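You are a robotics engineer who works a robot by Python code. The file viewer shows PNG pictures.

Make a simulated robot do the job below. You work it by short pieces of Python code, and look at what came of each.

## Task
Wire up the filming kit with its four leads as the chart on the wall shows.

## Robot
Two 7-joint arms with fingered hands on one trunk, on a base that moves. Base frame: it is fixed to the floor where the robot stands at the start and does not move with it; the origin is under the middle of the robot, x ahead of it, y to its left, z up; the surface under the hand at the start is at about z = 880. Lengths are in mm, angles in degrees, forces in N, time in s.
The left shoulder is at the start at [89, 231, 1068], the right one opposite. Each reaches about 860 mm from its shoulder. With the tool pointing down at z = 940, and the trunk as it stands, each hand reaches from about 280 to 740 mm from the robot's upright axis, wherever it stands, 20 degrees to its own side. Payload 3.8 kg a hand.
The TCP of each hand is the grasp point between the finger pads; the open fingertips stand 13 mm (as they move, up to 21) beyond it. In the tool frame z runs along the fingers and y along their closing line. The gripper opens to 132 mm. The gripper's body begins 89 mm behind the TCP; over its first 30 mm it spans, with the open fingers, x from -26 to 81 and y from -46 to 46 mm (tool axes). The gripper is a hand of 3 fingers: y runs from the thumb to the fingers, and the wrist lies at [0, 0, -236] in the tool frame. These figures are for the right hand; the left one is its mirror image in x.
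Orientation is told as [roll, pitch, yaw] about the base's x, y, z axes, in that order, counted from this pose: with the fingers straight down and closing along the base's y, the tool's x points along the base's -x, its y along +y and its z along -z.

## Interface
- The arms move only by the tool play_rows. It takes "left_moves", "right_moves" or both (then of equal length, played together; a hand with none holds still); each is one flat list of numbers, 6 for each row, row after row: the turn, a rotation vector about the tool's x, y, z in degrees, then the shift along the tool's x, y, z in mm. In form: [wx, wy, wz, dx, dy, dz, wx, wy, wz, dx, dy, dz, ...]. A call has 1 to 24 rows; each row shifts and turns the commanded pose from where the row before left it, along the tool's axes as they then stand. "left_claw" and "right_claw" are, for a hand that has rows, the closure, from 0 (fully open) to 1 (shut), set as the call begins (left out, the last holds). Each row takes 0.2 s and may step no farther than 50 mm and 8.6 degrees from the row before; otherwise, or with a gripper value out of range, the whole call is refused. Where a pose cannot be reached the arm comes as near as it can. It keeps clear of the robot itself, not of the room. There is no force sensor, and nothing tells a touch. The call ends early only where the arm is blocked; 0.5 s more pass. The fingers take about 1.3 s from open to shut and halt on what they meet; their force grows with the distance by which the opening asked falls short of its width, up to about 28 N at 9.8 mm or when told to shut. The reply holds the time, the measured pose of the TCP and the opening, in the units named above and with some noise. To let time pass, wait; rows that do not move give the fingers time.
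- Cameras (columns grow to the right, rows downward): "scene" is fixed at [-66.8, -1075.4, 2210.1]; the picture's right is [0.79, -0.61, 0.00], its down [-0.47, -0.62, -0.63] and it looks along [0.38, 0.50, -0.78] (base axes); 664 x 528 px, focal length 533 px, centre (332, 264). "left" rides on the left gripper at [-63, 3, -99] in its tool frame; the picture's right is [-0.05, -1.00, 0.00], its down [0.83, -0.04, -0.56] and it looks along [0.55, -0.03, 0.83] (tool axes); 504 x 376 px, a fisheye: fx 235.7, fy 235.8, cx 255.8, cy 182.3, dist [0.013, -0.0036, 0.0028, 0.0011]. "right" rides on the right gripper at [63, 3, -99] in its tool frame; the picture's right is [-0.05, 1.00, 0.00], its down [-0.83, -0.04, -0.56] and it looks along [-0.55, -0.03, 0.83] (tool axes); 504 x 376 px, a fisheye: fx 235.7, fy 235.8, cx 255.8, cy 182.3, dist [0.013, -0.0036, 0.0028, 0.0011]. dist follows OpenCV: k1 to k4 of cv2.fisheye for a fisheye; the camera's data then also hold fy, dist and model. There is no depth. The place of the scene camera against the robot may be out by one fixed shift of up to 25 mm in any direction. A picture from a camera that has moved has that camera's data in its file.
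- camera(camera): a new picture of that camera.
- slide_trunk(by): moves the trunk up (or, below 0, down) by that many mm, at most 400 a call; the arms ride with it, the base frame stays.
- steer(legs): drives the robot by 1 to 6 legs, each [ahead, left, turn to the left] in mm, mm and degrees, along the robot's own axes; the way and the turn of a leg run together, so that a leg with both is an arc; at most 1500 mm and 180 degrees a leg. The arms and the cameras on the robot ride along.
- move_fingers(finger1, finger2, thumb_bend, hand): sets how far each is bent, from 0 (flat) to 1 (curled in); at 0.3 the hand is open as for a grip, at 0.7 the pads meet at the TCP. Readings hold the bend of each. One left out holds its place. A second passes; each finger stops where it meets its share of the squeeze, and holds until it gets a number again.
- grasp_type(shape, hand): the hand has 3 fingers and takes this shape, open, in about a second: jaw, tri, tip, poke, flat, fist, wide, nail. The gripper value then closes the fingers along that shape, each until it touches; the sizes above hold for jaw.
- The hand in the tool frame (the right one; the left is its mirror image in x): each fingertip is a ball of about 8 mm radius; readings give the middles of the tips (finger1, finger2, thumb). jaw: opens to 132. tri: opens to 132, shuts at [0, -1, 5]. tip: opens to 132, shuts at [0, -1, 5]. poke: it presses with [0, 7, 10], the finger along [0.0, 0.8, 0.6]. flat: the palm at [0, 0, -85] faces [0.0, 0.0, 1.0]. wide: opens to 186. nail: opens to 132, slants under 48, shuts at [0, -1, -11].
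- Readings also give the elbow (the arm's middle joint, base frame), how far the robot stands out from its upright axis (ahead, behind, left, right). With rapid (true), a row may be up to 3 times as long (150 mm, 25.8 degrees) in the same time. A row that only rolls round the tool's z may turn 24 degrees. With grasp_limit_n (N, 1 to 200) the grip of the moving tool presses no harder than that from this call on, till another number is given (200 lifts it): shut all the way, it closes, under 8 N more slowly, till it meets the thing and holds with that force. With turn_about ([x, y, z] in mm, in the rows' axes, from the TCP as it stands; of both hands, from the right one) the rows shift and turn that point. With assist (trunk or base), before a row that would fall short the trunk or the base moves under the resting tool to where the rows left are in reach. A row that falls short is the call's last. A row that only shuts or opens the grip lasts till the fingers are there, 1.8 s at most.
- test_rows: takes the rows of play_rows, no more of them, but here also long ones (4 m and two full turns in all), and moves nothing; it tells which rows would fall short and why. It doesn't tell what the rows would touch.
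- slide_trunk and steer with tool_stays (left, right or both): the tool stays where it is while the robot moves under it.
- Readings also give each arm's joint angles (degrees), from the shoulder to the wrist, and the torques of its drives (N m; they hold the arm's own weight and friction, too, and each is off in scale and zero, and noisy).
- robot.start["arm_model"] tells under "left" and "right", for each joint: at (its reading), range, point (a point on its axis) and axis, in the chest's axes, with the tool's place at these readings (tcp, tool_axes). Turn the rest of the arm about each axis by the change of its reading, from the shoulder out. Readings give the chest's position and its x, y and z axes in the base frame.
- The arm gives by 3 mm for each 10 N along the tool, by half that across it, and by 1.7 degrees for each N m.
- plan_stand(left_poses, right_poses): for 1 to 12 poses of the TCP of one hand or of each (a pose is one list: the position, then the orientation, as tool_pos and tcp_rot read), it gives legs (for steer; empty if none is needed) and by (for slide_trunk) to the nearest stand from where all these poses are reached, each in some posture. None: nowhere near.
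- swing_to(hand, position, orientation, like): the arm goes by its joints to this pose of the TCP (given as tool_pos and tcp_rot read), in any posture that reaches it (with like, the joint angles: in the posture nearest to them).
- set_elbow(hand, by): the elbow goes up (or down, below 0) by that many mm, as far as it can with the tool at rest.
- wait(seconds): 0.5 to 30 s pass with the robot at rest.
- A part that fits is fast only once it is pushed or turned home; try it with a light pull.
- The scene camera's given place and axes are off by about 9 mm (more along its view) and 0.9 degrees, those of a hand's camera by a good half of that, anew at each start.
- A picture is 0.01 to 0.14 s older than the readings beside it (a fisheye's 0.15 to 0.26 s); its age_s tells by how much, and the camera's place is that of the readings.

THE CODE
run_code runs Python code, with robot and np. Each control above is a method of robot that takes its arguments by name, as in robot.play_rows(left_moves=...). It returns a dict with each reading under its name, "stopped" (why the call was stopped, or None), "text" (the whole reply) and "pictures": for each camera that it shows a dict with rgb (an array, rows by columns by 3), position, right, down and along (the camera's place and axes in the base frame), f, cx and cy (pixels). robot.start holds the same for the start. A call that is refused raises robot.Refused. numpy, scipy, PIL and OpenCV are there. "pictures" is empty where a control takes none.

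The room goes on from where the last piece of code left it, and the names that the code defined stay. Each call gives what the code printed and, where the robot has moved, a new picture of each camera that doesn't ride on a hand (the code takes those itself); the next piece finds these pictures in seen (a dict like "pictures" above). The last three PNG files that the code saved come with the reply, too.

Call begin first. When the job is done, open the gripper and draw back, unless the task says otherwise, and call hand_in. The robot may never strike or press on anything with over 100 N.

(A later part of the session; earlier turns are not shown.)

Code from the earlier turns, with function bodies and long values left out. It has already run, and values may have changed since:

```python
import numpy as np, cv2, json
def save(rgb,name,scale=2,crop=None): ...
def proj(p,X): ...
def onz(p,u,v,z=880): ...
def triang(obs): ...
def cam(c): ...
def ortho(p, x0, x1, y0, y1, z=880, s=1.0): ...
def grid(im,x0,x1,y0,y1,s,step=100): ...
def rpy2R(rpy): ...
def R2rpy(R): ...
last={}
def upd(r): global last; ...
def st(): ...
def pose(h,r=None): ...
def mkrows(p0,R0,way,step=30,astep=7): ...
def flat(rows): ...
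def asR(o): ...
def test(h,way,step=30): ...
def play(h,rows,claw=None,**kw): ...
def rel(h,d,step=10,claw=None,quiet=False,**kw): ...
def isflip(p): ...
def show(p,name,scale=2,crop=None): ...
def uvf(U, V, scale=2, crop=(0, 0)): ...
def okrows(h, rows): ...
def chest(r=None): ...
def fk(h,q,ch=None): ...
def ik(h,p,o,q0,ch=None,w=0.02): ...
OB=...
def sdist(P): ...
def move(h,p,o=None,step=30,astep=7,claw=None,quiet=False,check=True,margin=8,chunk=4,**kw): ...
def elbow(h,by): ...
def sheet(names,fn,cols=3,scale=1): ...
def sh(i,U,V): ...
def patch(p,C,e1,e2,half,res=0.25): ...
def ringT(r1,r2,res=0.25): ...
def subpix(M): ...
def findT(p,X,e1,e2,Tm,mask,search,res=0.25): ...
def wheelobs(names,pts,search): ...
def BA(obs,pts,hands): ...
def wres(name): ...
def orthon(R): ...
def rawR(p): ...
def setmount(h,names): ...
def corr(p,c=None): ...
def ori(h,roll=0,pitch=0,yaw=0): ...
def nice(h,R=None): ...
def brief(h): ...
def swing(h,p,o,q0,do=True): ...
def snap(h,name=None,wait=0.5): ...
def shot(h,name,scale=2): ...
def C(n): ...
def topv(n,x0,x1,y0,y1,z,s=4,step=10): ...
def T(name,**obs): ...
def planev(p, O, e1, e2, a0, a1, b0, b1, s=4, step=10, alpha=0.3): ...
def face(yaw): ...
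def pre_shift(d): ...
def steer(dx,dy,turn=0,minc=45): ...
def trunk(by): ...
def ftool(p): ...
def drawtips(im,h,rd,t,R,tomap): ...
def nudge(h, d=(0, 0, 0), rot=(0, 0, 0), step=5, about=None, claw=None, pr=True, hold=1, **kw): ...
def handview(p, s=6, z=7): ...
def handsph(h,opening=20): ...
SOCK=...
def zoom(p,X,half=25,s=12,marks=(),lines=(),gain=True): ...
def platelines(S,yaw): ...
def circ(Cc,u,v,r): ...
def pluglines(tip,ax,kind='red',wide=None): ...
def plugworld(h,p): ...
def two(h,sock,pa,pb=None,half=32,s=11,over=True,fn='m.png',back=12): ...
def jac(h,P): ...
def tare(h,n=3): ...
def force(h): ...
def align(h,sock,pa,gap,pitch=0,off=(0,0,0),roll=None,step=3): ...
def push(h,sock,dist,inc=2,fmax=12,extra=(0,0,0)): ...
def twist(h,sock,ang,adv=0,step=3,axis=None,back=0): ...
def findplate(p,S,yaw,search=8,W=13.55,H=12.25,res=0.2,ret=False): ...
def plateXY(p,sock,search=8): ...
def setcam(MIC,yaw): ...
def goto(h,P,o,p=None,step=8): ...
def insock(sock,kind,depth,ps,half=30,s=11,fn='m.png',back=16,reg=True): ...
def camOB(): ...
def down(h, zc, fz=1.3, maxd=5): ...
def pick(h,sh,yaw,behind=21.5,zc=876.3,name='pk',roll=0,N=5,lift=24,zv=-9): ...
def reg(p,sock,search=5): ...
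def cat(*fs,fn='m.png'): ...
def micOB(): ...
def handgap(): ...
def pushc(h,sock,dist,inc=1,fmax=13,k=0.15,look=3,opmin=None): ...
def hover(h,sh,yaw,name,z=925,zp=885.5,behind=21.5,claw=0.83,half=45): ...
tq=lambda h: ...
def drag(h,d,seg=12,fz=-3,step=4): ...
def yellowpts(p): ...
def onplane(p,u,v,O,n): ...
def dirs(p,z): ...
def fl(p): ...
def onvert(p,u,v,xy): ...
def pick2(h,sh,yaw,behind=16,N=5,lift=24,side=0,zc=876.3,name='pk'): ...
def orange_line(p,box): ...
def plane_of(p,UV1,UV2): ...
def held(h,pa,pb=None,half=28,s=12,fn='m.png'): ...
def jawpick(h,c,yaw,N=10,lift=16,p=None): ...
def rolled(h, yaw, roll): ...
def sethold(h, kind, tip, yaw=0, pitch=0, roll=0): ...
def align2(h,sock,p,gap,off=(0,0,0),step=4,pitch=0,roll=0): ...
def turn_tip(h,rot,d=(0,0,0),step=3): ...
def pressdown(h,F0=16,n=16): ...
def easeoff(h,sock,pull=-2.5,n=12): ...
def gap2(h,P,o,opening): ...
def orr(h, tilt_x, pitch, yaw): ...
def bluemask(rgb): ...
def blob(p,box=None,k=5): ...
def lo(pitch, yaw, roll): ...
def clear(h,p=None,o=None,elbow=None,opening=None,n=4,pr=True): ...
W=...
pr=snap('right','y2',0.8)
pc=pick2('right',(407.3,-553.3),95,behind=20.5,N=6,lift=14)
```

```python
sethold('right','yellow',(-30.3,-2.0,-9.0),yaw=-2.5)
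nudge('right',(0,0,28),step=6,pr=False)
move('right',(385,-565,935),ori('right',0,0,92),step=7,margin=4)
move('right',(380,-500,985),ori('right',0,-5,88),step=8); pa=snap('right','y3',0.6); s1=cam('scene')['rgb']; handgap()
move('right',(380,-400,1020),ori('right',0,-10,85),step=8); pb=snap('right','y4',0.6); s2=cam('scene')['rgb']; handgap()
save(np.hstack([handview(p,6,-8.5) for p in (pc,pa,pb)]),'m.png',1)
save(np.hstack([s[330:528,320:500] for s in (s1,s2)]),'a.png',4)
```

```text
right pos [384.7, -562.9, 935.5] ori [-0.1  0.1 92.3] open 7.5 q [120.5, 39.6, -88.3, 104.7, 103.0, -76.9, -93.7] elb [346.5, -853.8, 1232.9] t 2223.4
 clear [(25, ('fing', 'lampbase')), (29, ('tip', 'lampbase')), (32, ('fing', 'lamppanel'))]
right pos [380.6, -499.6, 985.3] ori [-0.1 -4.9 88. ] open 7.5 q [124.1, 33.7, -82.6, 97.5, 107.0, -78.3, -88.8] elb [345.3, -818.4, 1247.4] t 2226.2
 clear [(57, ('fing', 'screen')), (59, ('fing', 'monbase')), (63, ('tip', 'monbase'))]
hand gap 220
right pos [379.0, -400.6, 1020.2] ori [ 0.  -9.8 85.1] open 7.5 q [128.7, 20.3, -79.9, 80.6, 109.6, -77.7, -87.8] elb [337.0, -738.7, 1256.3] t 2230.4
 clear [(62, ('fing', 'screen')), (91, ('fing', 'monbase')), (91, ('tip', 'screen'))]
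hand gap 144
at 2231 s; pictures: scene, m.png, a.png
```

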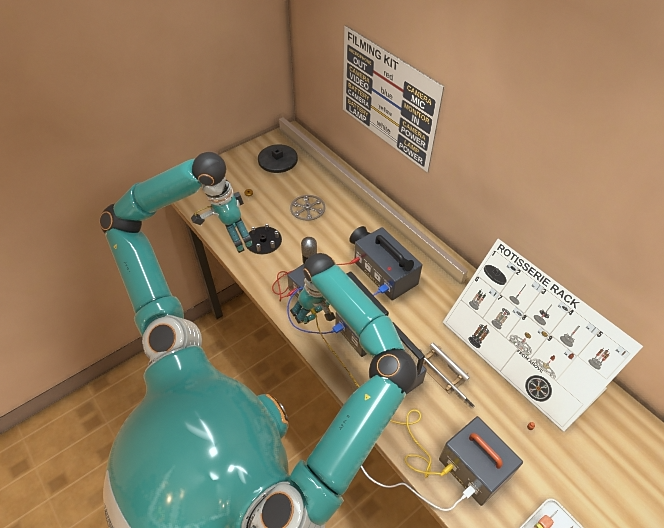

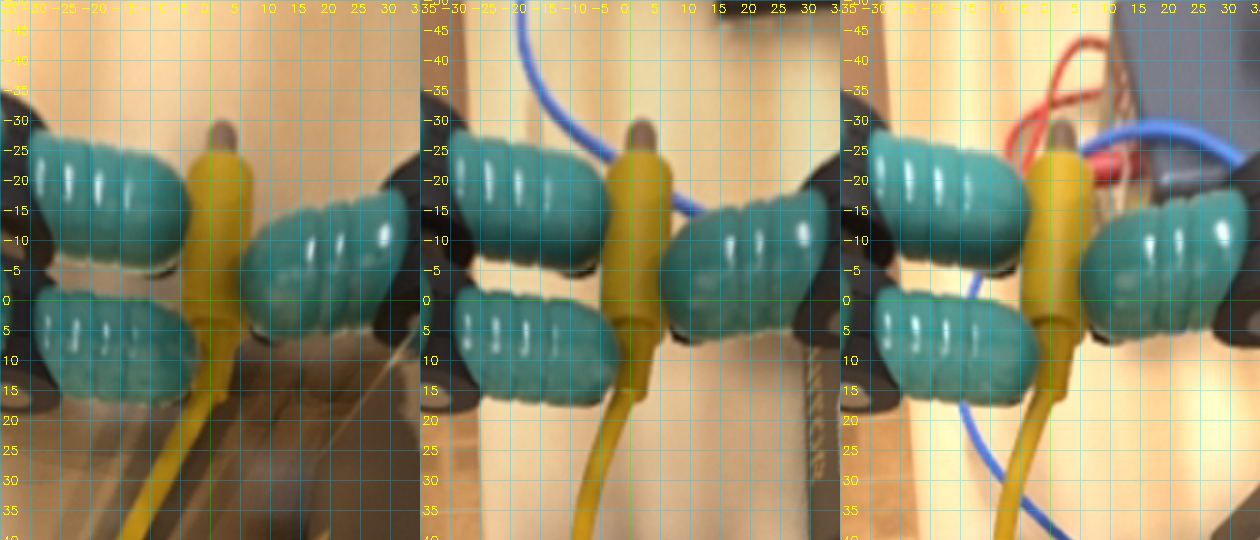

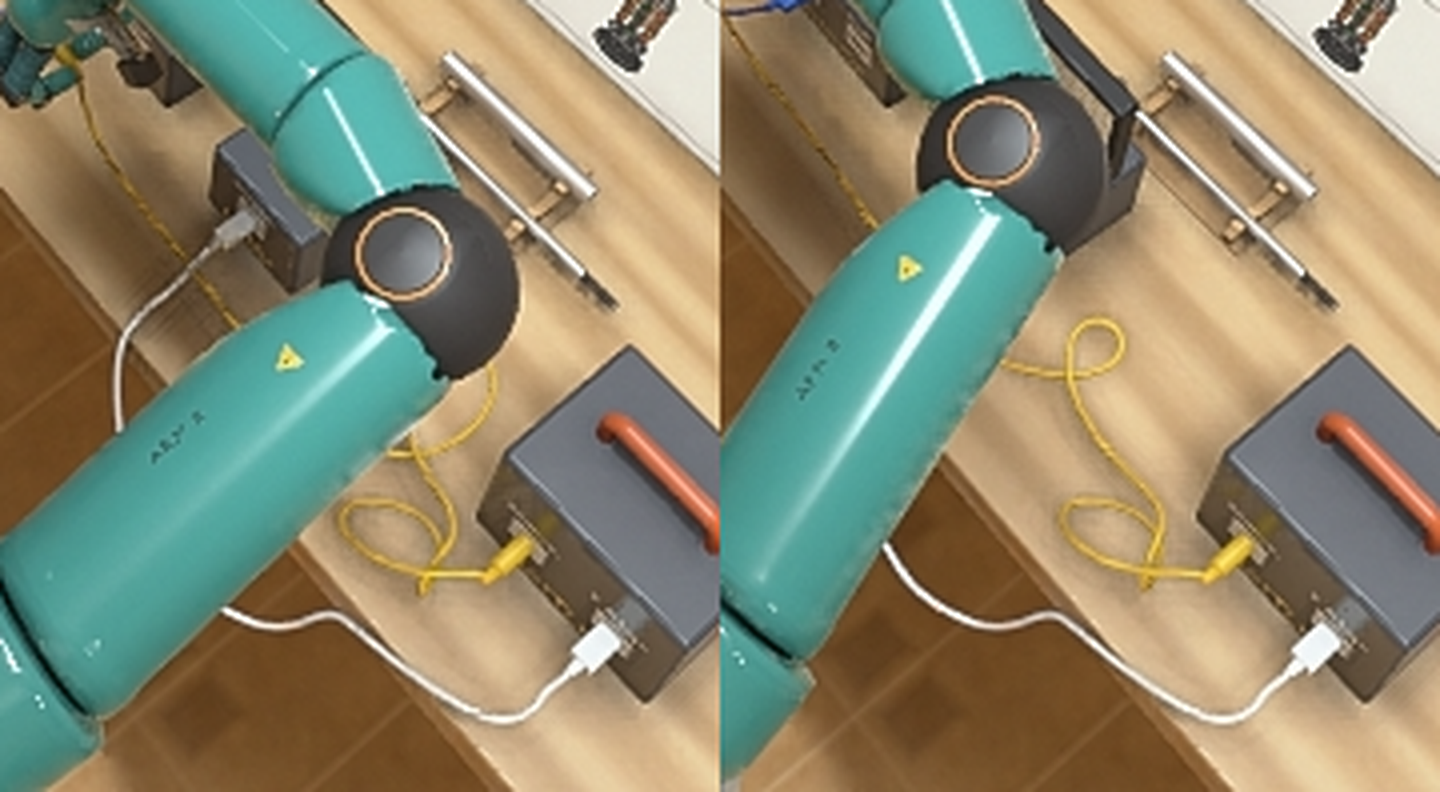

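```python
move('right',(365,-400,1030),ori('right',0,-10,85),step=8)
steer(0,55); pa=snap('right','y5',0.6); s1=cam('scene')['rgb']
steer(0,55); pb=snap('right','y6',0.6); s2=cam('scene')['rgb']
save(np.hstack([handview(p,6,-8.5) for p in (pc,pa,pb)]),'m.png',1)
save(np.hstack([s[330:528,320:500] for s in (s1,s2)]),'a.png',4)
```

```text
right pos [365.9, -401.3, 1028.7] ori [ 0.  -9.9 84.7] open 7.5 q [129.8, 20.9, -79.0, 83.0, 109.9, -78.0, -84.9] elb [333.2, -738.4, 1264.1] t 2232.0
 clear [(75, ('fing', 'screen')), (104, ('tip', 'screen')), (105, ('fing', 'monbase'))]
shift clearance [(175, ('tip', 'mic')), (75, ('fing', 'screen'))]
base [-30.1, -520.8, 0.1]
left pos [299.4, -142.4, 1199.2] ori [-0.2 -8.2 -9.7] open 59.1 q [132.0, 108.9, -67.2, 112.8, 122.3, -115.1, -57.9] elb [75.8, 15.9, 1261.5] t 2233.0
right pos [366.5, -341.3, 1029.4] ori [ 0.1 -9.7 84.8] open 7.5 q [129.8, 20.8, -79.0, 82.7, 110.0, -78.1, -85.1] elb [333.9, -680.8, 1262.9] t 2233.0
shift clearance [(185, ('tip', 'mic')), (53, ('fing', 'mic'))]
base [-31.8, -469.1, 0.4]
left pos [298.8, -89.1, 1199.4] ori [-0.2 -8.1 -9.7] open 59.1 q [132.0, 108.9, -67.2, 112.9, 122.2, -115.1, -57.9] elb [75.8, 71.2, 1261.1] t 2235.4
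right pos [366.5, -288.7, 1030.2] ori [ 0.1 -9.8 84.7] open 7.5 q [129.8, 20.8, -79.0, 82.8, 110.0, -78.1, -85.0] elb [334.4, -627.0, 1262.0] t 2235.4
at 2236 s; pictures: scene, m.png, a.png
```

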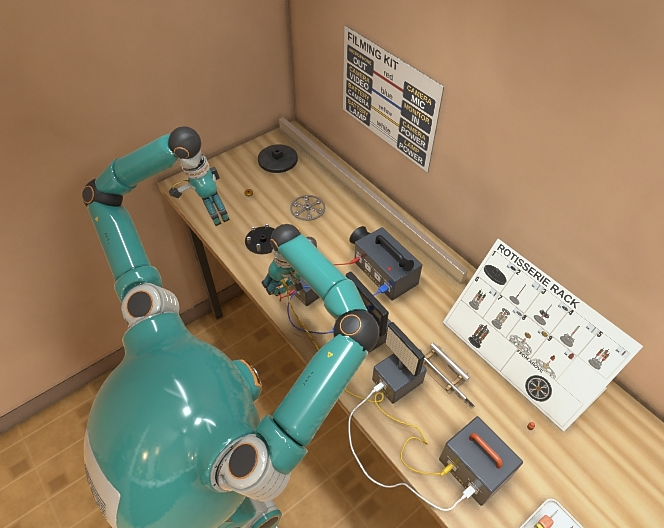

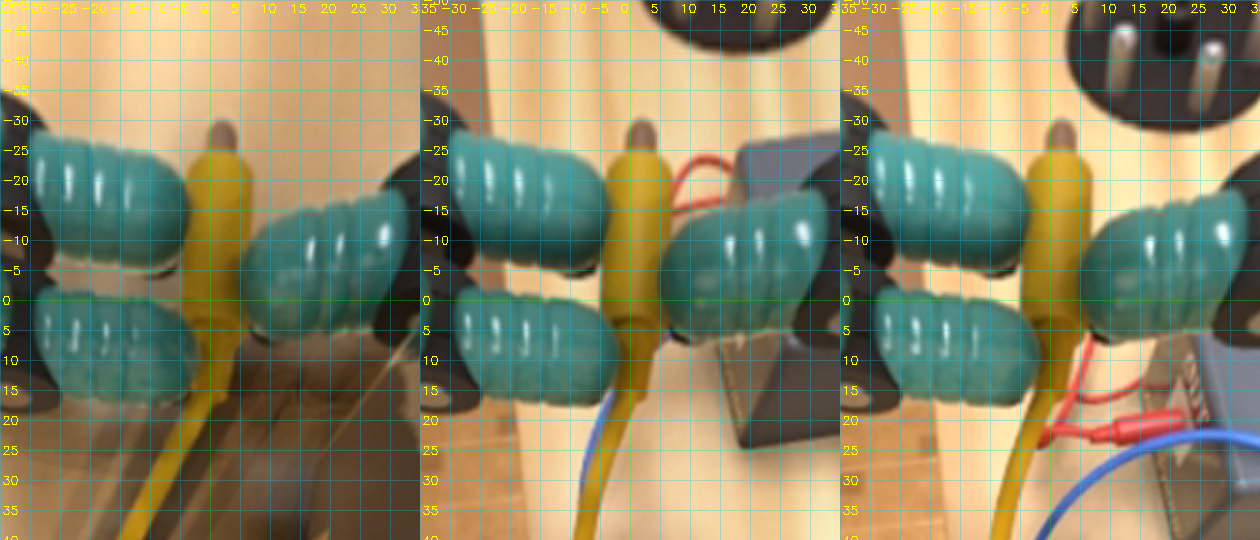

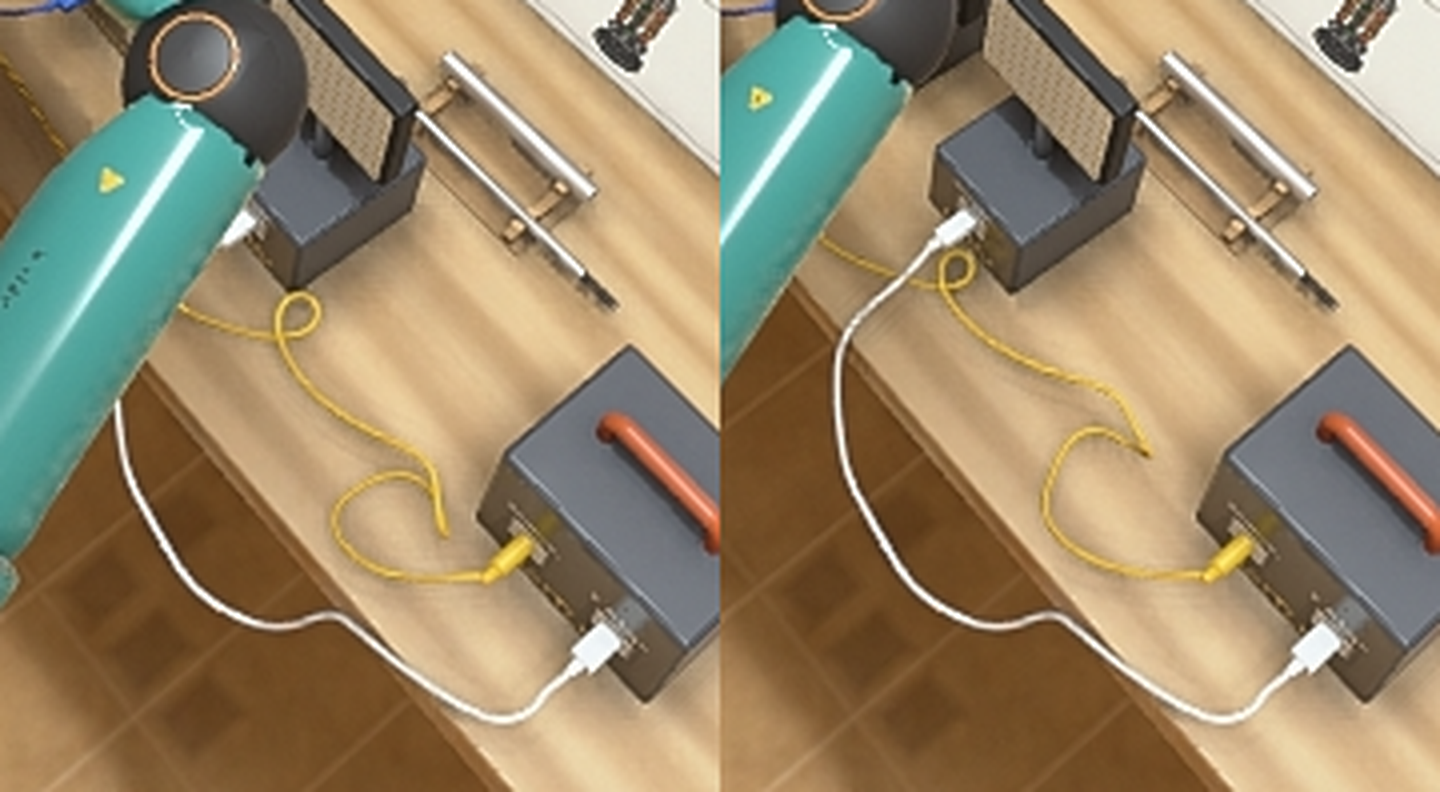

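```python
move('right',(375,-300,1075),ori('right',0,-8,65),step=7,astep=3)
r=upd(robot.steer(legs=[[45,80,0]],tool_stays='right')); print(r['robot x, y, heading'],r.get('stopped')); brief('right'); brief('left'); handgap()
move('right',(445,-332,1095),ori('right',0,-10,40),step=7,astep=3); pa=snap('right','y7',0.6); s1=cam('scene')['rgb']
move('right',(515,-340,1092),ori('right',0,-10,22),step=7,astep=3); pb=snap('right','y8',0.6); s2=cam('scene')['rgb']
save(np.hstack([handview(p,6,-8.5) for p in (pc,pa,pb)]),'m.png',1)
save(np.hstack([s[290:500,290:480] for s in (s1,s2)]),'a.png',4)
```

```text
right pos [375.4, -298.9, 1074.7] ori [ 0.1 -8.1 64.9] open 7.5 q [135.1, 21.9, -78.6, 79.6, 112.9, -83.0, -67.5] elb [320.5, -624.7, 1291.0] t 2238.0
 clear [(72, ('fing', 'mic')), (76, ('tip', 'mic')), (100, ('fing', 'screen'))]
[17.2, -386.5, 0.5] None
right pos [374.2, -299.2, 1074.4] ori [ 0.2 -7.8 65.1] open 7.5 q [134.3, 36.8, -77.4, 103.4, 114.2, -80.6, -58.8] elb [366.1, -627.4, 1306.2] t 2240.6
left pos [342.8, -8.4, 1200.7] ori [ 0.  -8.2 -9.8] open 59.1 q [130.6, 108.9, -65.8, 112.8, 122.3, -115.1, -57.8] elb [123.6, 150.0, 1259.8] t 2240.6
hand gap 200
right pos [445.7, -333.7, 1095.8] ori [  0.2 -10.2  39.9] open 7.5 q [136.3, 41.8, -81.9, 97.0, 113.2, -81.8, -45.1] elb [359.3, -652.9, 1318.2] t 2243.2
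 clear [(50, ('fing', 'mic')), (50, ('fing', 'screen')), (51, ('tip', 'mic'))]
right pos [514.7, -340.3, 1092.9] ori [ -0.3 -10.1  22.2] open 7.5 q [134.9, 37.5, -85.7, 82.9, 110.8, -84.2, -38.4] elb [363.4, -633.0, 1311.9] t 2246.4
 clear [(29, ('fing', 'screen')), (30, ('tip', 'screen')), (38, ('fing', 'mic'))]
at 2247 s; pictures: scene, m.png, a.png
```

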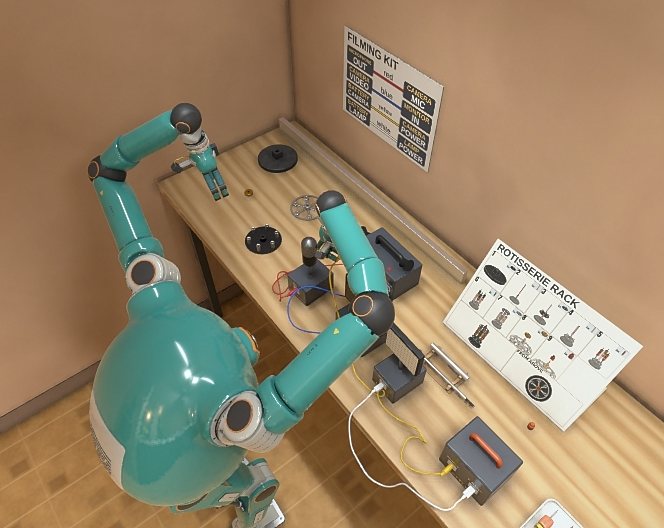

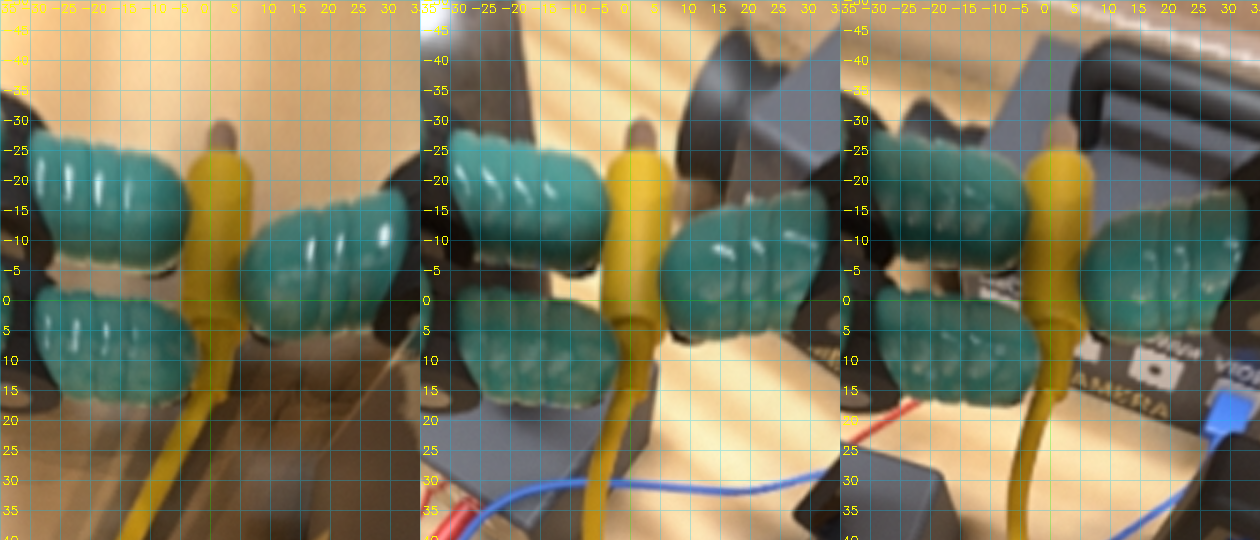

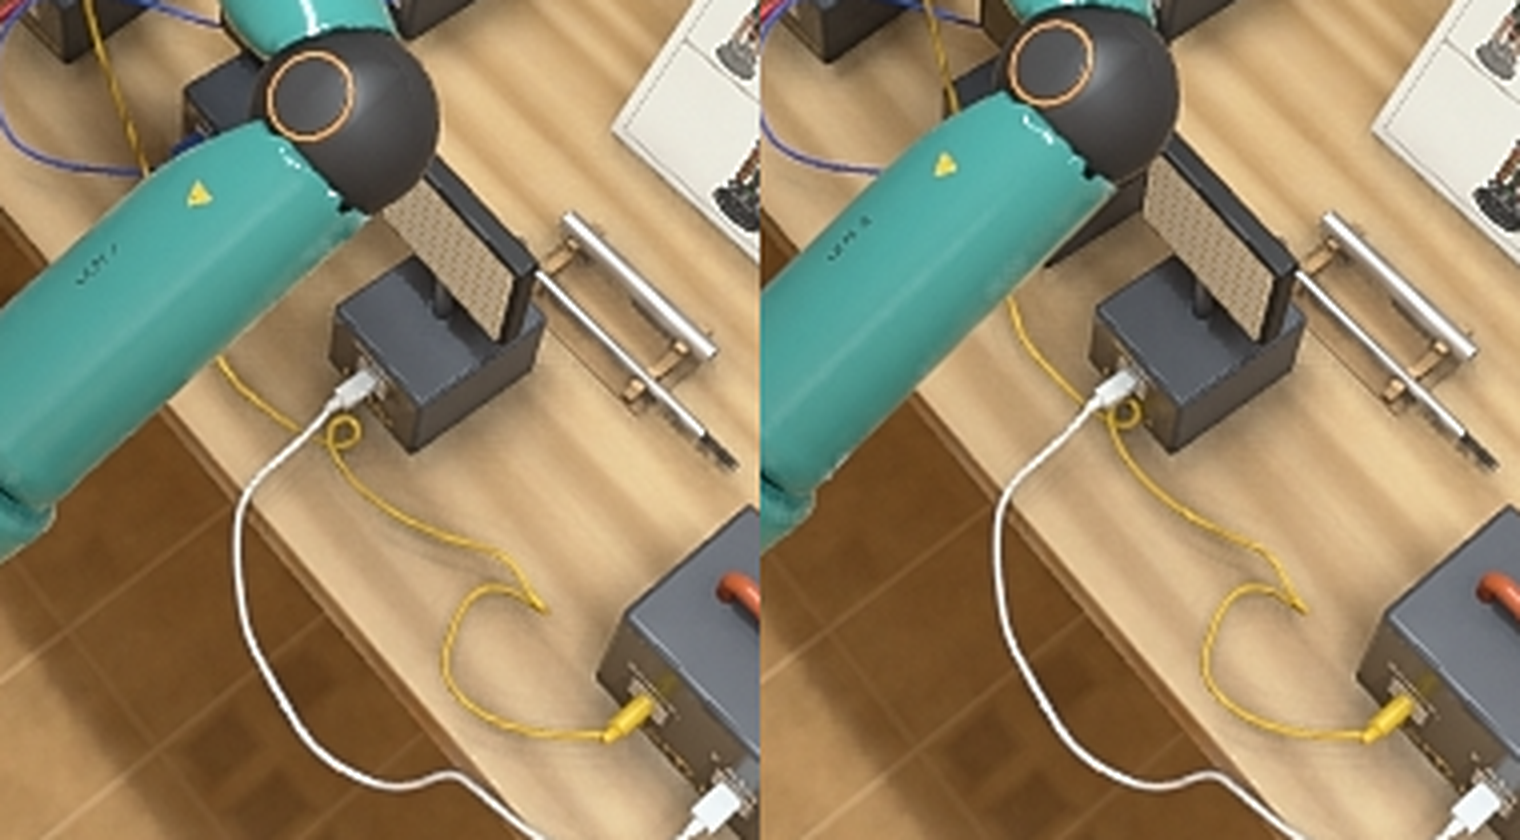

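```python
OB['blueplug']=([629,-402,924],[18,10,5],-1.4); OB['redplug']=([632,-265.5,924],[18,5.5,5.5],-1.4)
move('right',(575,-335,1055),ori('right',0,-6,10),step=7,astep=3)
move('right',(598,-345,990),orr('right',-8,-1,4),step=7,astep=3); pa=snap('right','y9',0.6)
move('right',(603,-355,935),orr('right',-14,0,1),step=6,astep=3); pb=snap('right','y10',0.8); handgap()
save(np.hstack([handview(p,6,-8.5) for p in (pc,pa,pb)]),'m.png',1)
save(fl(pb).copy(),'a.png',2); X=plateXY(pb,'POWER',5)
```

```text
right pos [575.2, -334.6, 1053.2] ori [-0.2 -5.9  9.9] open 6.6 q [129.7, 27.3, -88.8, 61.1, 110.7, -87.0, -39.7] elb [379.5, -582.7, 1273.6] t 2249.7
 clear [(47, ('fing', 'mic')), (47, ('fing', 'screen')), (50, ('tip', 'screen'))]
right pos [597.8, -345.0, 990.2] ori [-7.6 -0.2  4.1] open 6.6 q [124.2, 14.9, -92.3, 40.5, 108.3, -93.5, -43.9] elb [384.5, -523.9, 1224.2] t 2252.0
 clear [(38, ('tip', 'cam')), (41, ('fing', 'cam')), (42, ('hcam', 'screen'))]
right pos [602.4, -355.5, 934.9] ori [-14.2   0.3   1. ] open 5.1 q [120.7, 7.6, -98.6, 31.2, 107.3, -93.8, -44.7] elb [377.6, -490.3, 1182.5] t 2255.1
 clear [(25, ('fing', 'blueplug')), (25, ('tip', 'blueplug')), (26, ('fing', 'cam'))]
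hand gap 297
POWER shift [ 0.9 -0.7] score 4.0 [ 648.2 -357.9  923.8]
at 2256 s; pictures: scene, m.png, a.png
```

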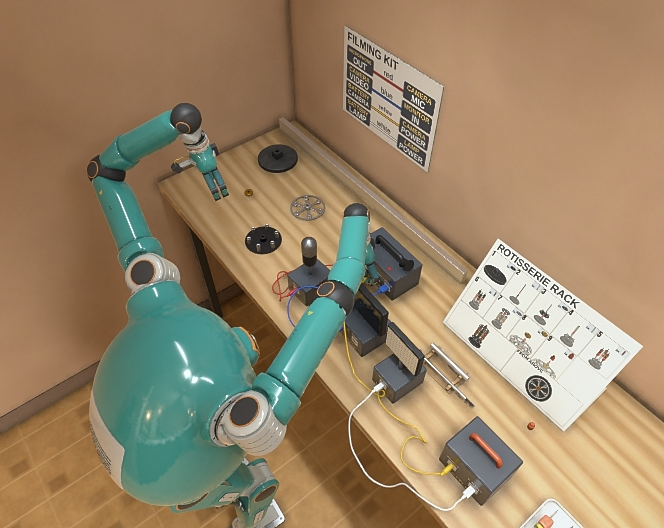

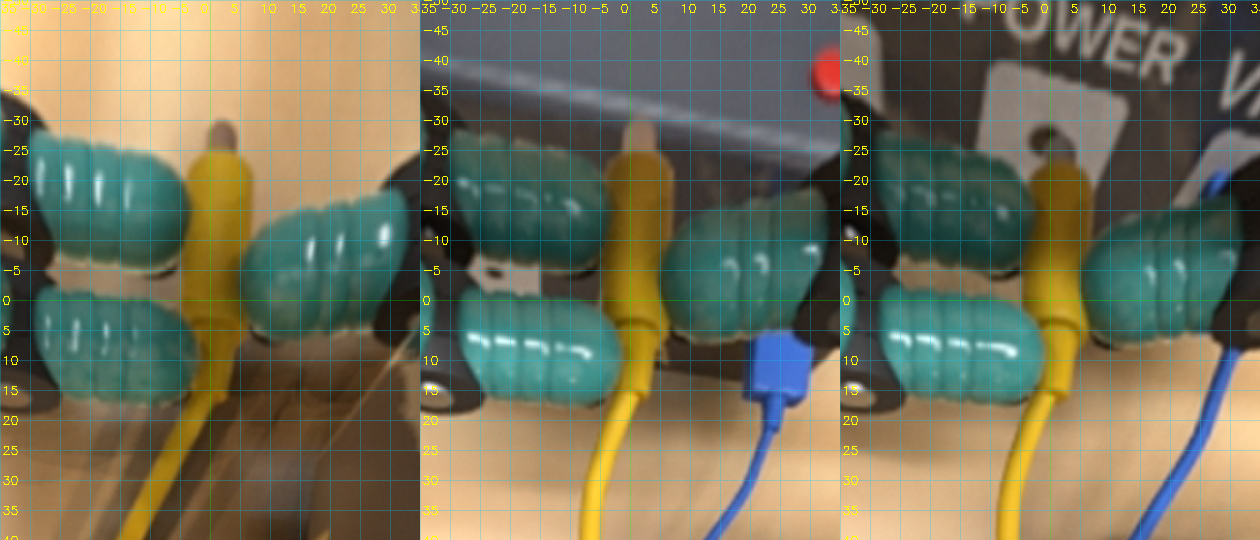

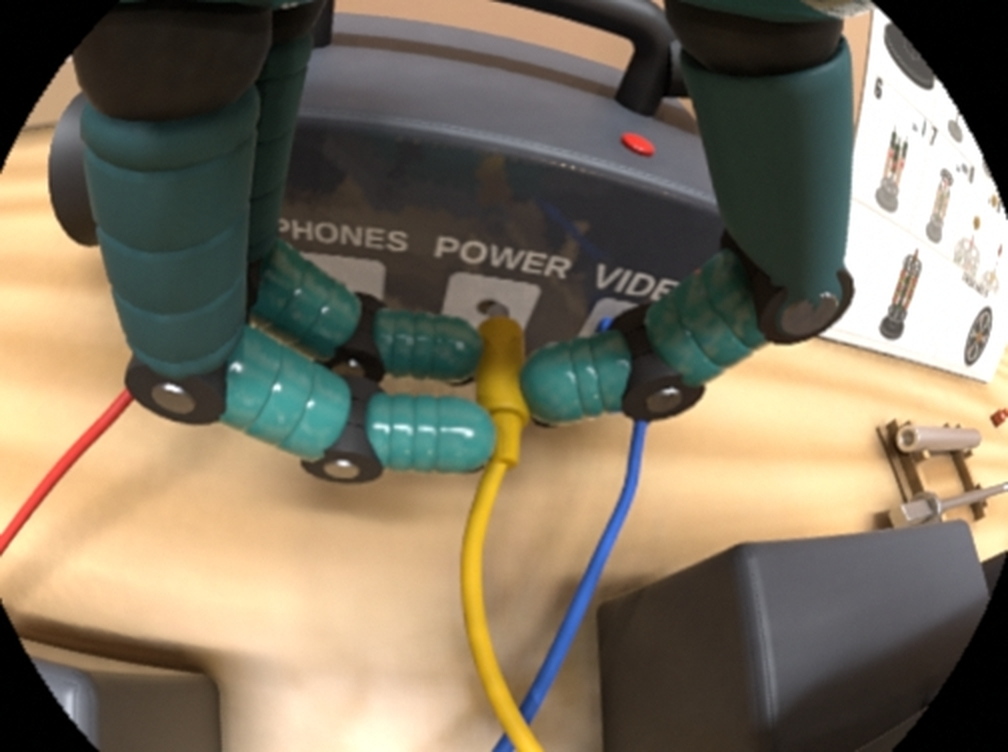

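```python
print(last['right_fingertips'], C('y8')['rd']['right_fingertips'])
upd(robot.wait(seconds=2)); p2=snap('right','y11'); print(last['right_opening'],last['right_fingertips'])
W=[((480,-60,1190),ori('left',0,-10,-40)),((600,-130,1060),ori('left',0,-30,-80)),((605,-205,990),ori('left',0,-35,-100))]
print(test('left',W)[:200])
for P,o in W: print(round(gap2('left',P,o,59)),clear('left',P,o,False,59,n=2,pr=False))
save(np.hstack([handview(p,7,-8.5) for p in (pc,pb,p2)]),'m.png',1)
```

```text
[[12.6, 8.4, -10.7], [-12.2, 10.0, -11.1], [-0.7, -12.8, -12.0]] [[11.9, 9.2, -11.1], [-12.2, 10.0, -11.1], [0.4, -13.7, -12.9]]
4.9 [[12.6, 8.4, -10.7], [-12.2, 10.0, -11.1], [-0.7, -12.8, -12.0]]
every row is in reach
left fingertips at the last pose, as now bent (base frame): [[571.0, -188.0, 985.0], [568.0, -207.0, 999.0], [644.0, -210.0, 993.0]]
191 [(147, ('tip', 'mic')), (150, ('fing', 'mic'))]
125 [(89, ('fing', 'mic')), (92, ('tip', 'mic'))]
68 [(23, ('tip', 'cam')), (28, ('tip', 'lens'))]
at 2258 s; pictures: scene, m.png
```

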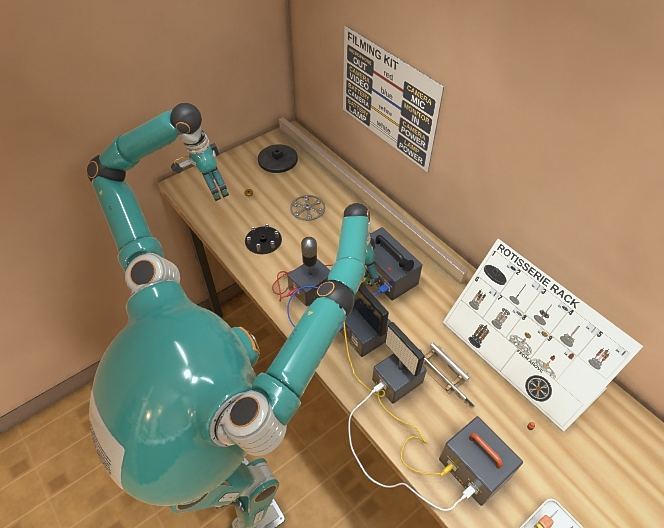

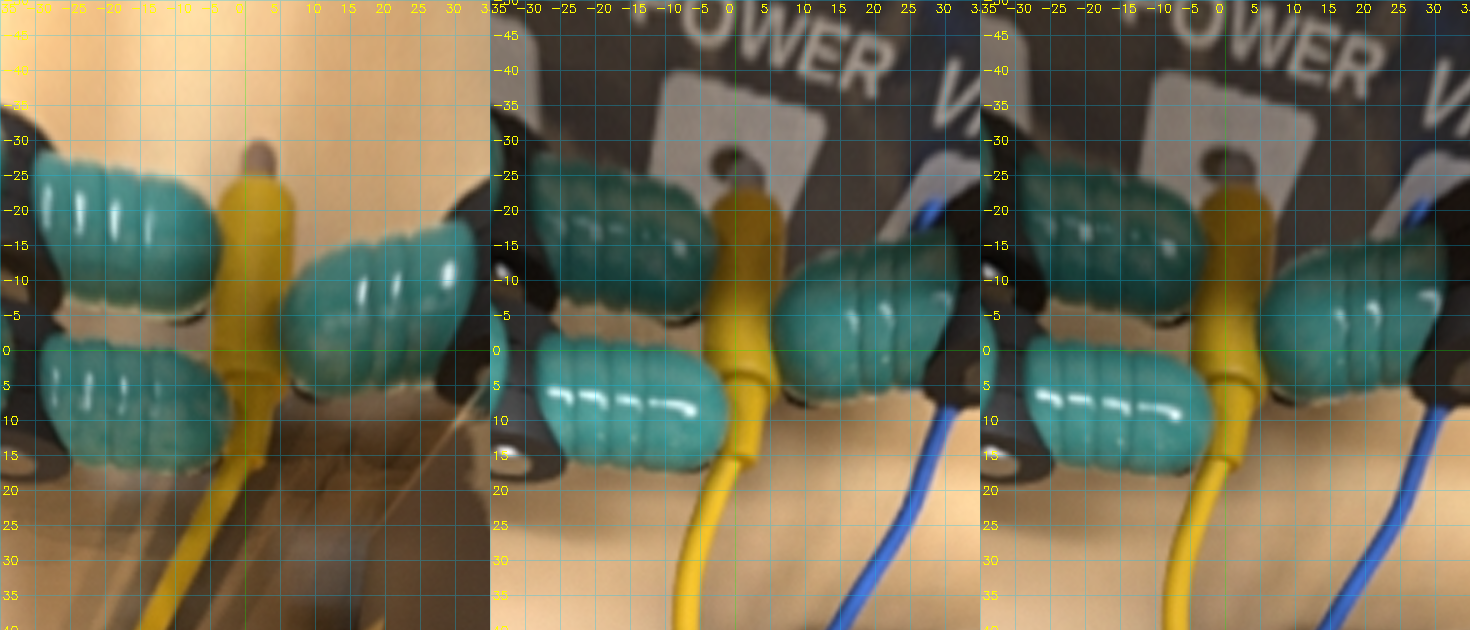

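```python
for P,o in W: move('left',P,o,step=18); 
handgap()
move('left',(612,-200,985),ori('left',0,-35,-102),step=8)
pl=snap('left','y12',0.8); pr=snap('right','y13'); print(pl['position'],last['right_opening'])
sethold('right','yellow',(-30.2,-1.5,-6.5),yaw=-1,pitch=4.3)
held('right',pr,pl,half=30,s=11)
save(fl(pl).copy(),'a.png',2)
```

```text
left pos [480.7, -61.6, 1188.4] ori [ -0.2  -9.9 -39.9] open 59.1 q [122.5, 87.9, -67.0, 92.3, 113.9, -107.2, -90.9] elb [233.4, 108.6, 1277.6] t 2260.7
 clear [(145, ('tip', 'mic')), (148, ('fing', 'mic')), (229, ('body', 'mic'))]
left pos [601.6, -129.1, 1061.3] ori [  0.4 -30.1 -80.4] open 59.1 q [103.4, 74.7, -66.5, 74.3, 121.7, -83.9, -144.9] elb [302.3, 80.1, 1202.2] t 2263.4
 clear [(91, ('fing', 'mic')), (93, ('tip', 'mic')), (110, ('tip', 'lens'))]
left pos [604.0, -203.7, 989.6] ori [  -0.1  -34.9 -100.1] open 59.1 q [97.8, 60.9, -65.7, 65.5, 124.1, -85.0, -163.8] elb [347.6, 30.5, 1158.3] t 2265.1
 clear [(24, ('tip', 'cam')), (28, ('tip', 'lens')), (30, ('fing', 'lens'))]
hand gap 68
left pos [613.3, -201.0, 985.4] ori [  -0.2  -35.  -101.7] open 59.1 q [98.0, 58.5, -65.7, 60.2, 123.8, -87.5, -167.9] elb [357.9, 21.1, 1154.8] t 2265.9
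 clear [(19, ('tip', 'lens')), (23, ('fing', 'lens')), (23, ('tip', 'cam'))]
[ 630.2  -85.2 1027.8] 4.9
at 2267 s; pictures: scene, m.png, a.png
```

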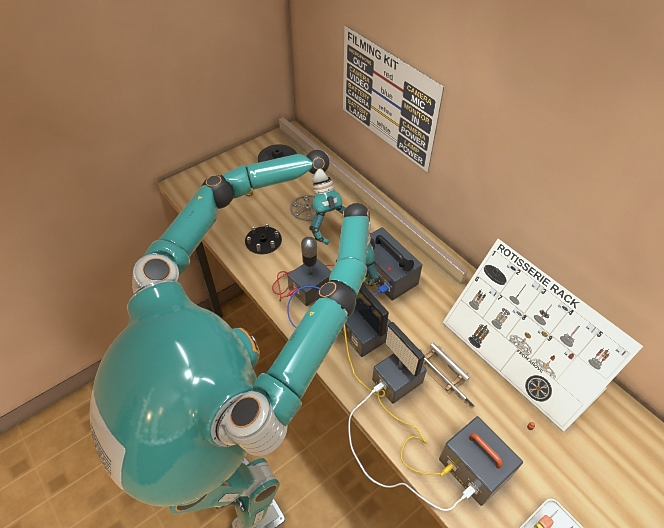

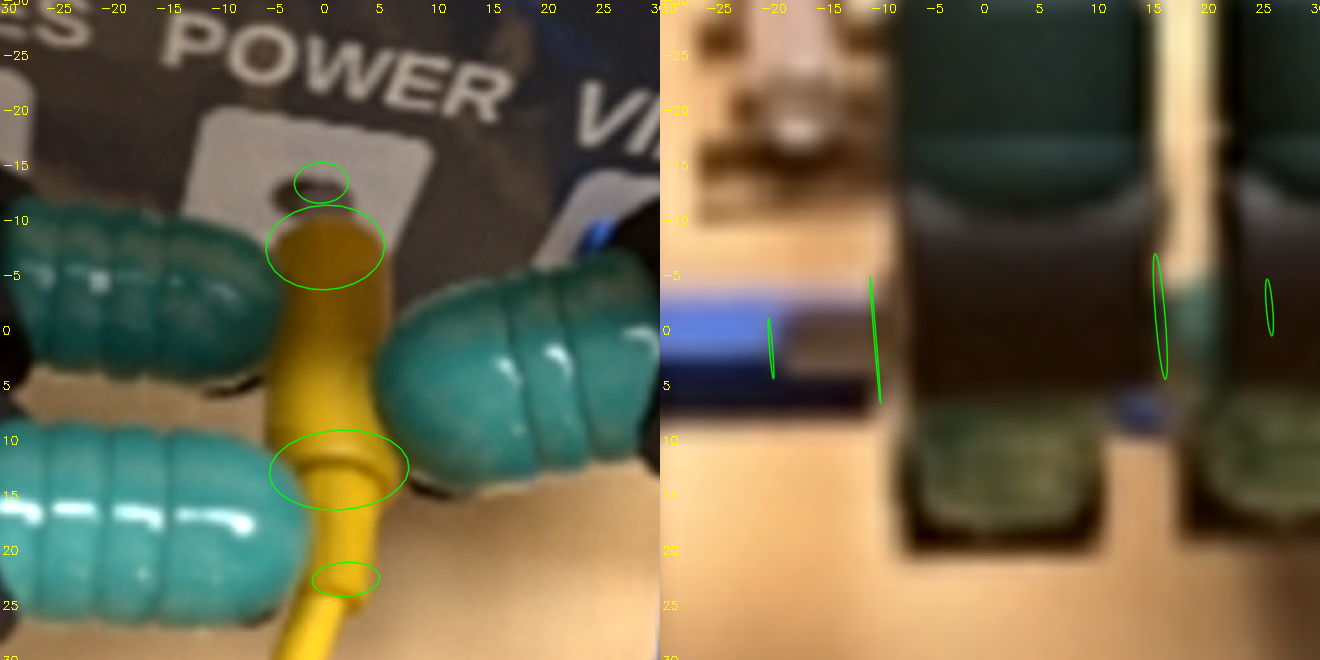

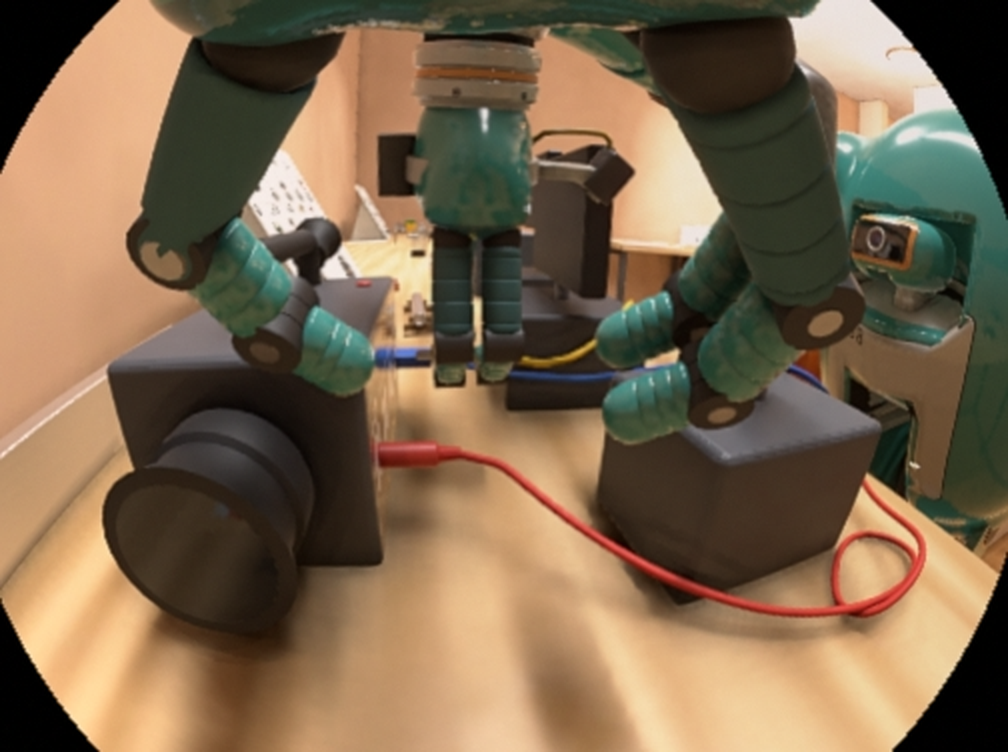

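```python
sethold('right','yellow',(-28.0,-1.8,-6.8),yaw=-1,pitch=4)
held('right',pr,pl,half=30,s=9,fn='a.png')
SOCK['POWER']=(np.array([647.8,-357.6,923.8]),-1.4)
align2('right','POWER',pr,gap=4.5,roll=-14)
pr=snap('right','y14',0.8); pl=snap('left','y15'); clear('right'); print(last['right_opening'])
two('right','POWER',pr,pl,half=22,s=14,back=3)
```

```text
shift [ 13.6  -2.  -20.3] turn [ 0.1 -4.  -0.4] to [ 615.8 -357.7  915. ]
 clear [(6, ('fing', 'blueplug')), (9, ('tip', 'blueplug')), (14, ('fing', 'cam')), (14, ('tip', 'cam'))]
4.4
tip [ 642.1 -356.7  923.9] ax [1.0, -0.024, -0.0]
at 2270 s; pictures: scene, a.png, m.png
```

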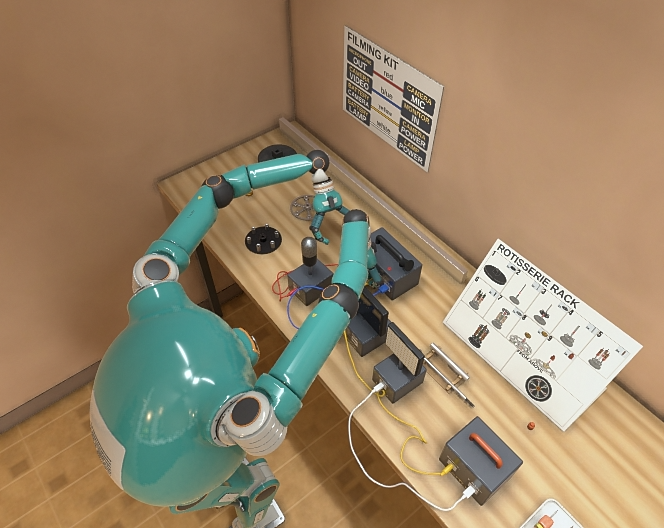

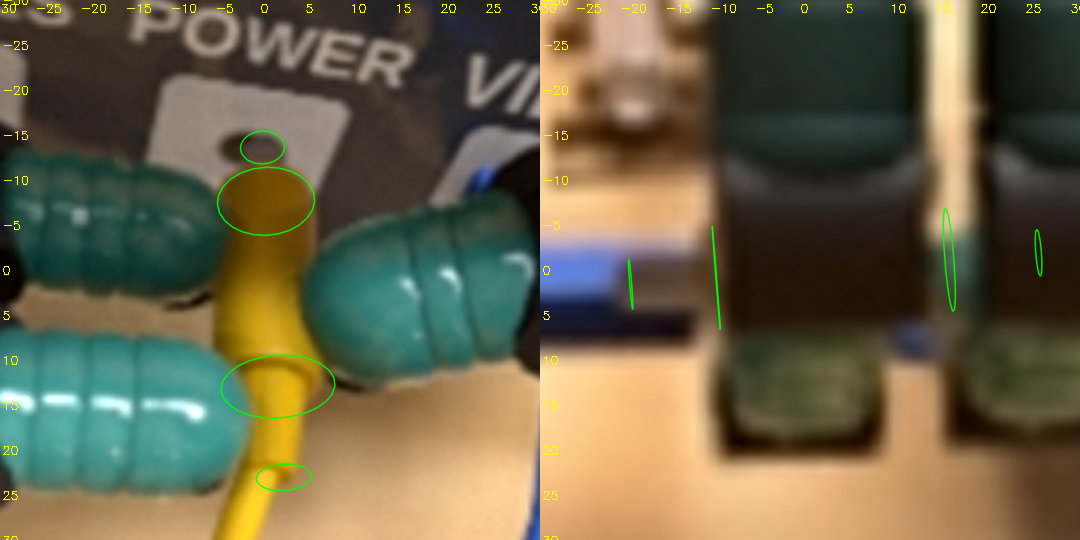

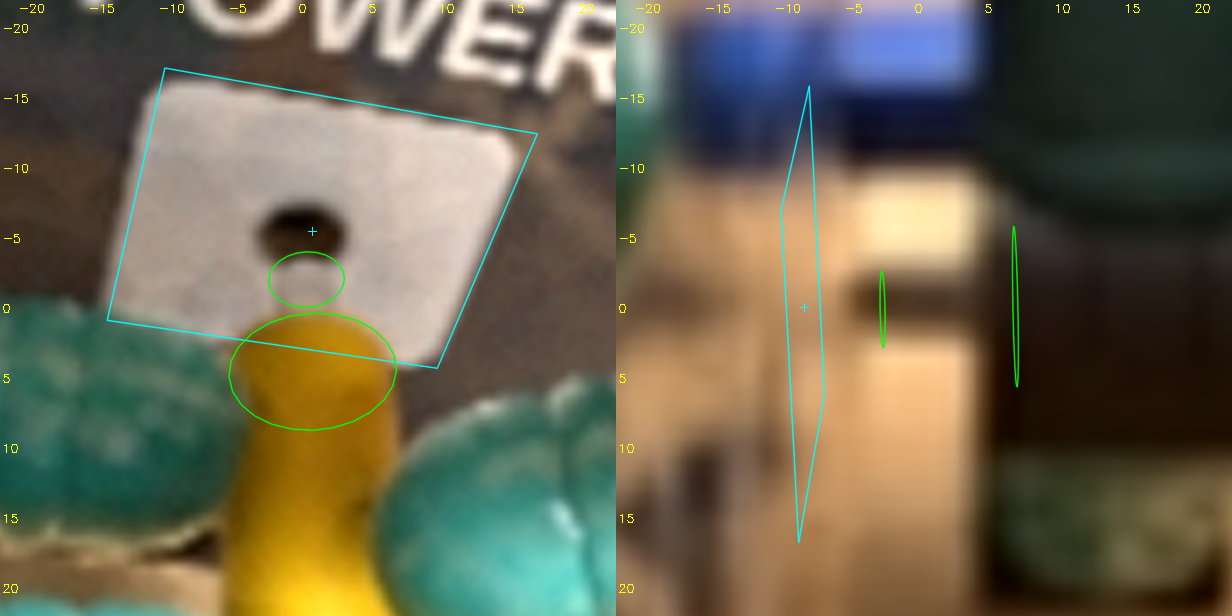

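```python
nudge('right',(0,0.4,-0.3),pr=False,hold=1)
tare('right',2)
push('right','POWER',10,inc=1,fmax=2.6)
pr=snap('right','y16',0.8); pl=snap('left','y17')
two('right','POWER',pr,pl,half=22,s=14,back=3,over=False)
```

```text
s 1.0 moved 1.6 F [-0.  -0.3 -0.4] op 4.4
s 2.0 moved 2.9 F [-0.2  0.1  0.3] op 4.4
s 3.0 moved 3.9 F [ 0.4 -0.  -1.2] op 4.4
s 4.0 moved 4.5 F [ 0.7  0.4 -0.7] op 4.4
s 5.0 moved 5.0 F [ 2.2 -0.  -1.2] op 4.4
s 6.0 moved 4.1 F [ 2.8  0.3 -1.4] op 4.4
tip [ 647.9 -357.   923.3] ax [1.0, -0.024, 0.001]
at 2277 s; pictures: scene, m.png
```

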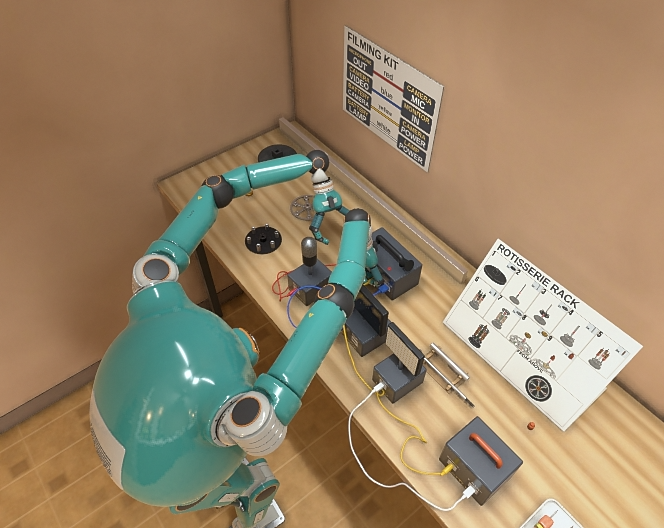

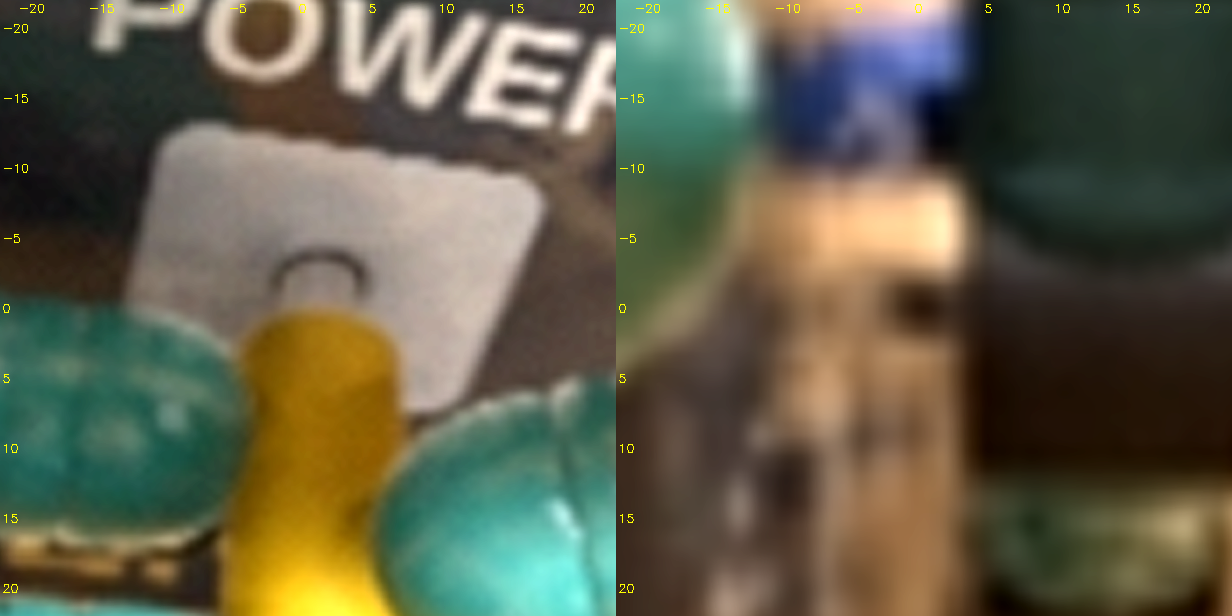

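```python
nudge('right',(0,0,0.3),pr=False,hold=1)
nudge('right',claw=1.0,grasp_limit_n=12,hold=3); print(force('right'))
p1=snap('right','y18',0.6)
pushc('right','POWER',6,inc=1,fmax=6,look=100)
p2=snap('right','y19',0.8)
a=two('right','POWER',p2,p1,half=24,s=13,back=10,fn='m.png',over=False)
for P in [(674,-268,973),(674,-278,973)]:
  for yaw in (-90,-75):
    for pitch in (-25,-33,-40):
        o=ori('left',0,pitch,yaw)
        ok=test('left',[((640,-200,1030),o),((P[0],P[1]+10,1000),o),(P,o)])[:80]
        print(P,yaw,pitch,round(gap2('left',P,o,0)),[c for c in clear('left',P,o,False,0,n=8,pr=False) if c[1][1]!='cam'][:2],ok.split('\n')[0][:80])
```

```text
right [620.1, -357.6, 914.5] [-14.   -3.8   0.5] op 4.8 tq [18.66, 6.67, 2.55, -2.37, -0.55, 0.53, 0.09] tips [[12.6, 8.4, -10.7], [-11.7, 9.3, -11.4], [-0.7, -12.8, -12.0]]
[ 2.9  0.4 -1.4]
s 1.0 moved 0.6 F [ 3.1  0.6 -0.1] op 4.7
s 2.0 moved 2.8 F [ 4.9 -0.1 -1.2] op 4.7
s 3.0 moved 3.3 F [ 4.8 -0.3 -1.8] op 4.7
s 4.0 moved 3.4 F [ 6.  -0.2 -2.3] op 4.6
tip [ 650.9 -355.9  924.4] ax [1.0, -0.023, -0.001]
(674, -268, 973) -90 -25 14 [(5, ('fing', 'camhandle')), (5, ('tip', 'camhandle'))] every row is in reach
(674, -268, 973) -90 -33 18 [(7, ('fing', 'camhandle')), (7, ('tip', 'camhandle'))] every row is in reach
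(674, -268, 973) -90 -40 22 [(7, ('tip', 'lens')), (8, ('tip', 'camhandle'))] every row is in reach
(674, -268, 973) -75 -25 2 [(10, ('tip', 'camhandle')), (12, ('fing', 'camhandle'))] every row is in reach
(674, -268, 973) -75 -33 8 [(11, ('tip', 'camhandle')), (11, ('tip', 'lens'))] every row is in reach
(674, -268, 973) -75 -40 12 [(10, ('tip', 'lens')), (13, ('tip', 'camhandle'))] every row is in reach
(674, -278, 973) -90 -25 4 [(-5, ('fing', 'camhandle')), (-5, ('tip', 'camhandle'))] every row is in reach
(674, -278, 973) -90 -33 10 [(-3, ('fing', 'camhandle')), (-3, ('tip', 'camhandle'))] every row is in reach
(674, -278, 973) -90 -40 13 [(-2, ('tip', 'camhandle')), (-1, ('fing', 'camhandle'))] every row is in reach
(674, -278, 973) -75 -25 -8 [(0, ('tip', 'camhandle')), (2, ('fing', 'camhandle'))] every row is in reach
(674, -278, 973) -75 -33 -2 [(2, ('tip', 'camhandle')), (4, ('fing', 'camhandle'))] every row is in reach
(674, -278, 973) -75 -40 2 [(4, ('tip', 'camhandle')), (6, ('fing', 'camhandle'))] every row is in reach
at 2282 s; pictures: scene, m.png
```

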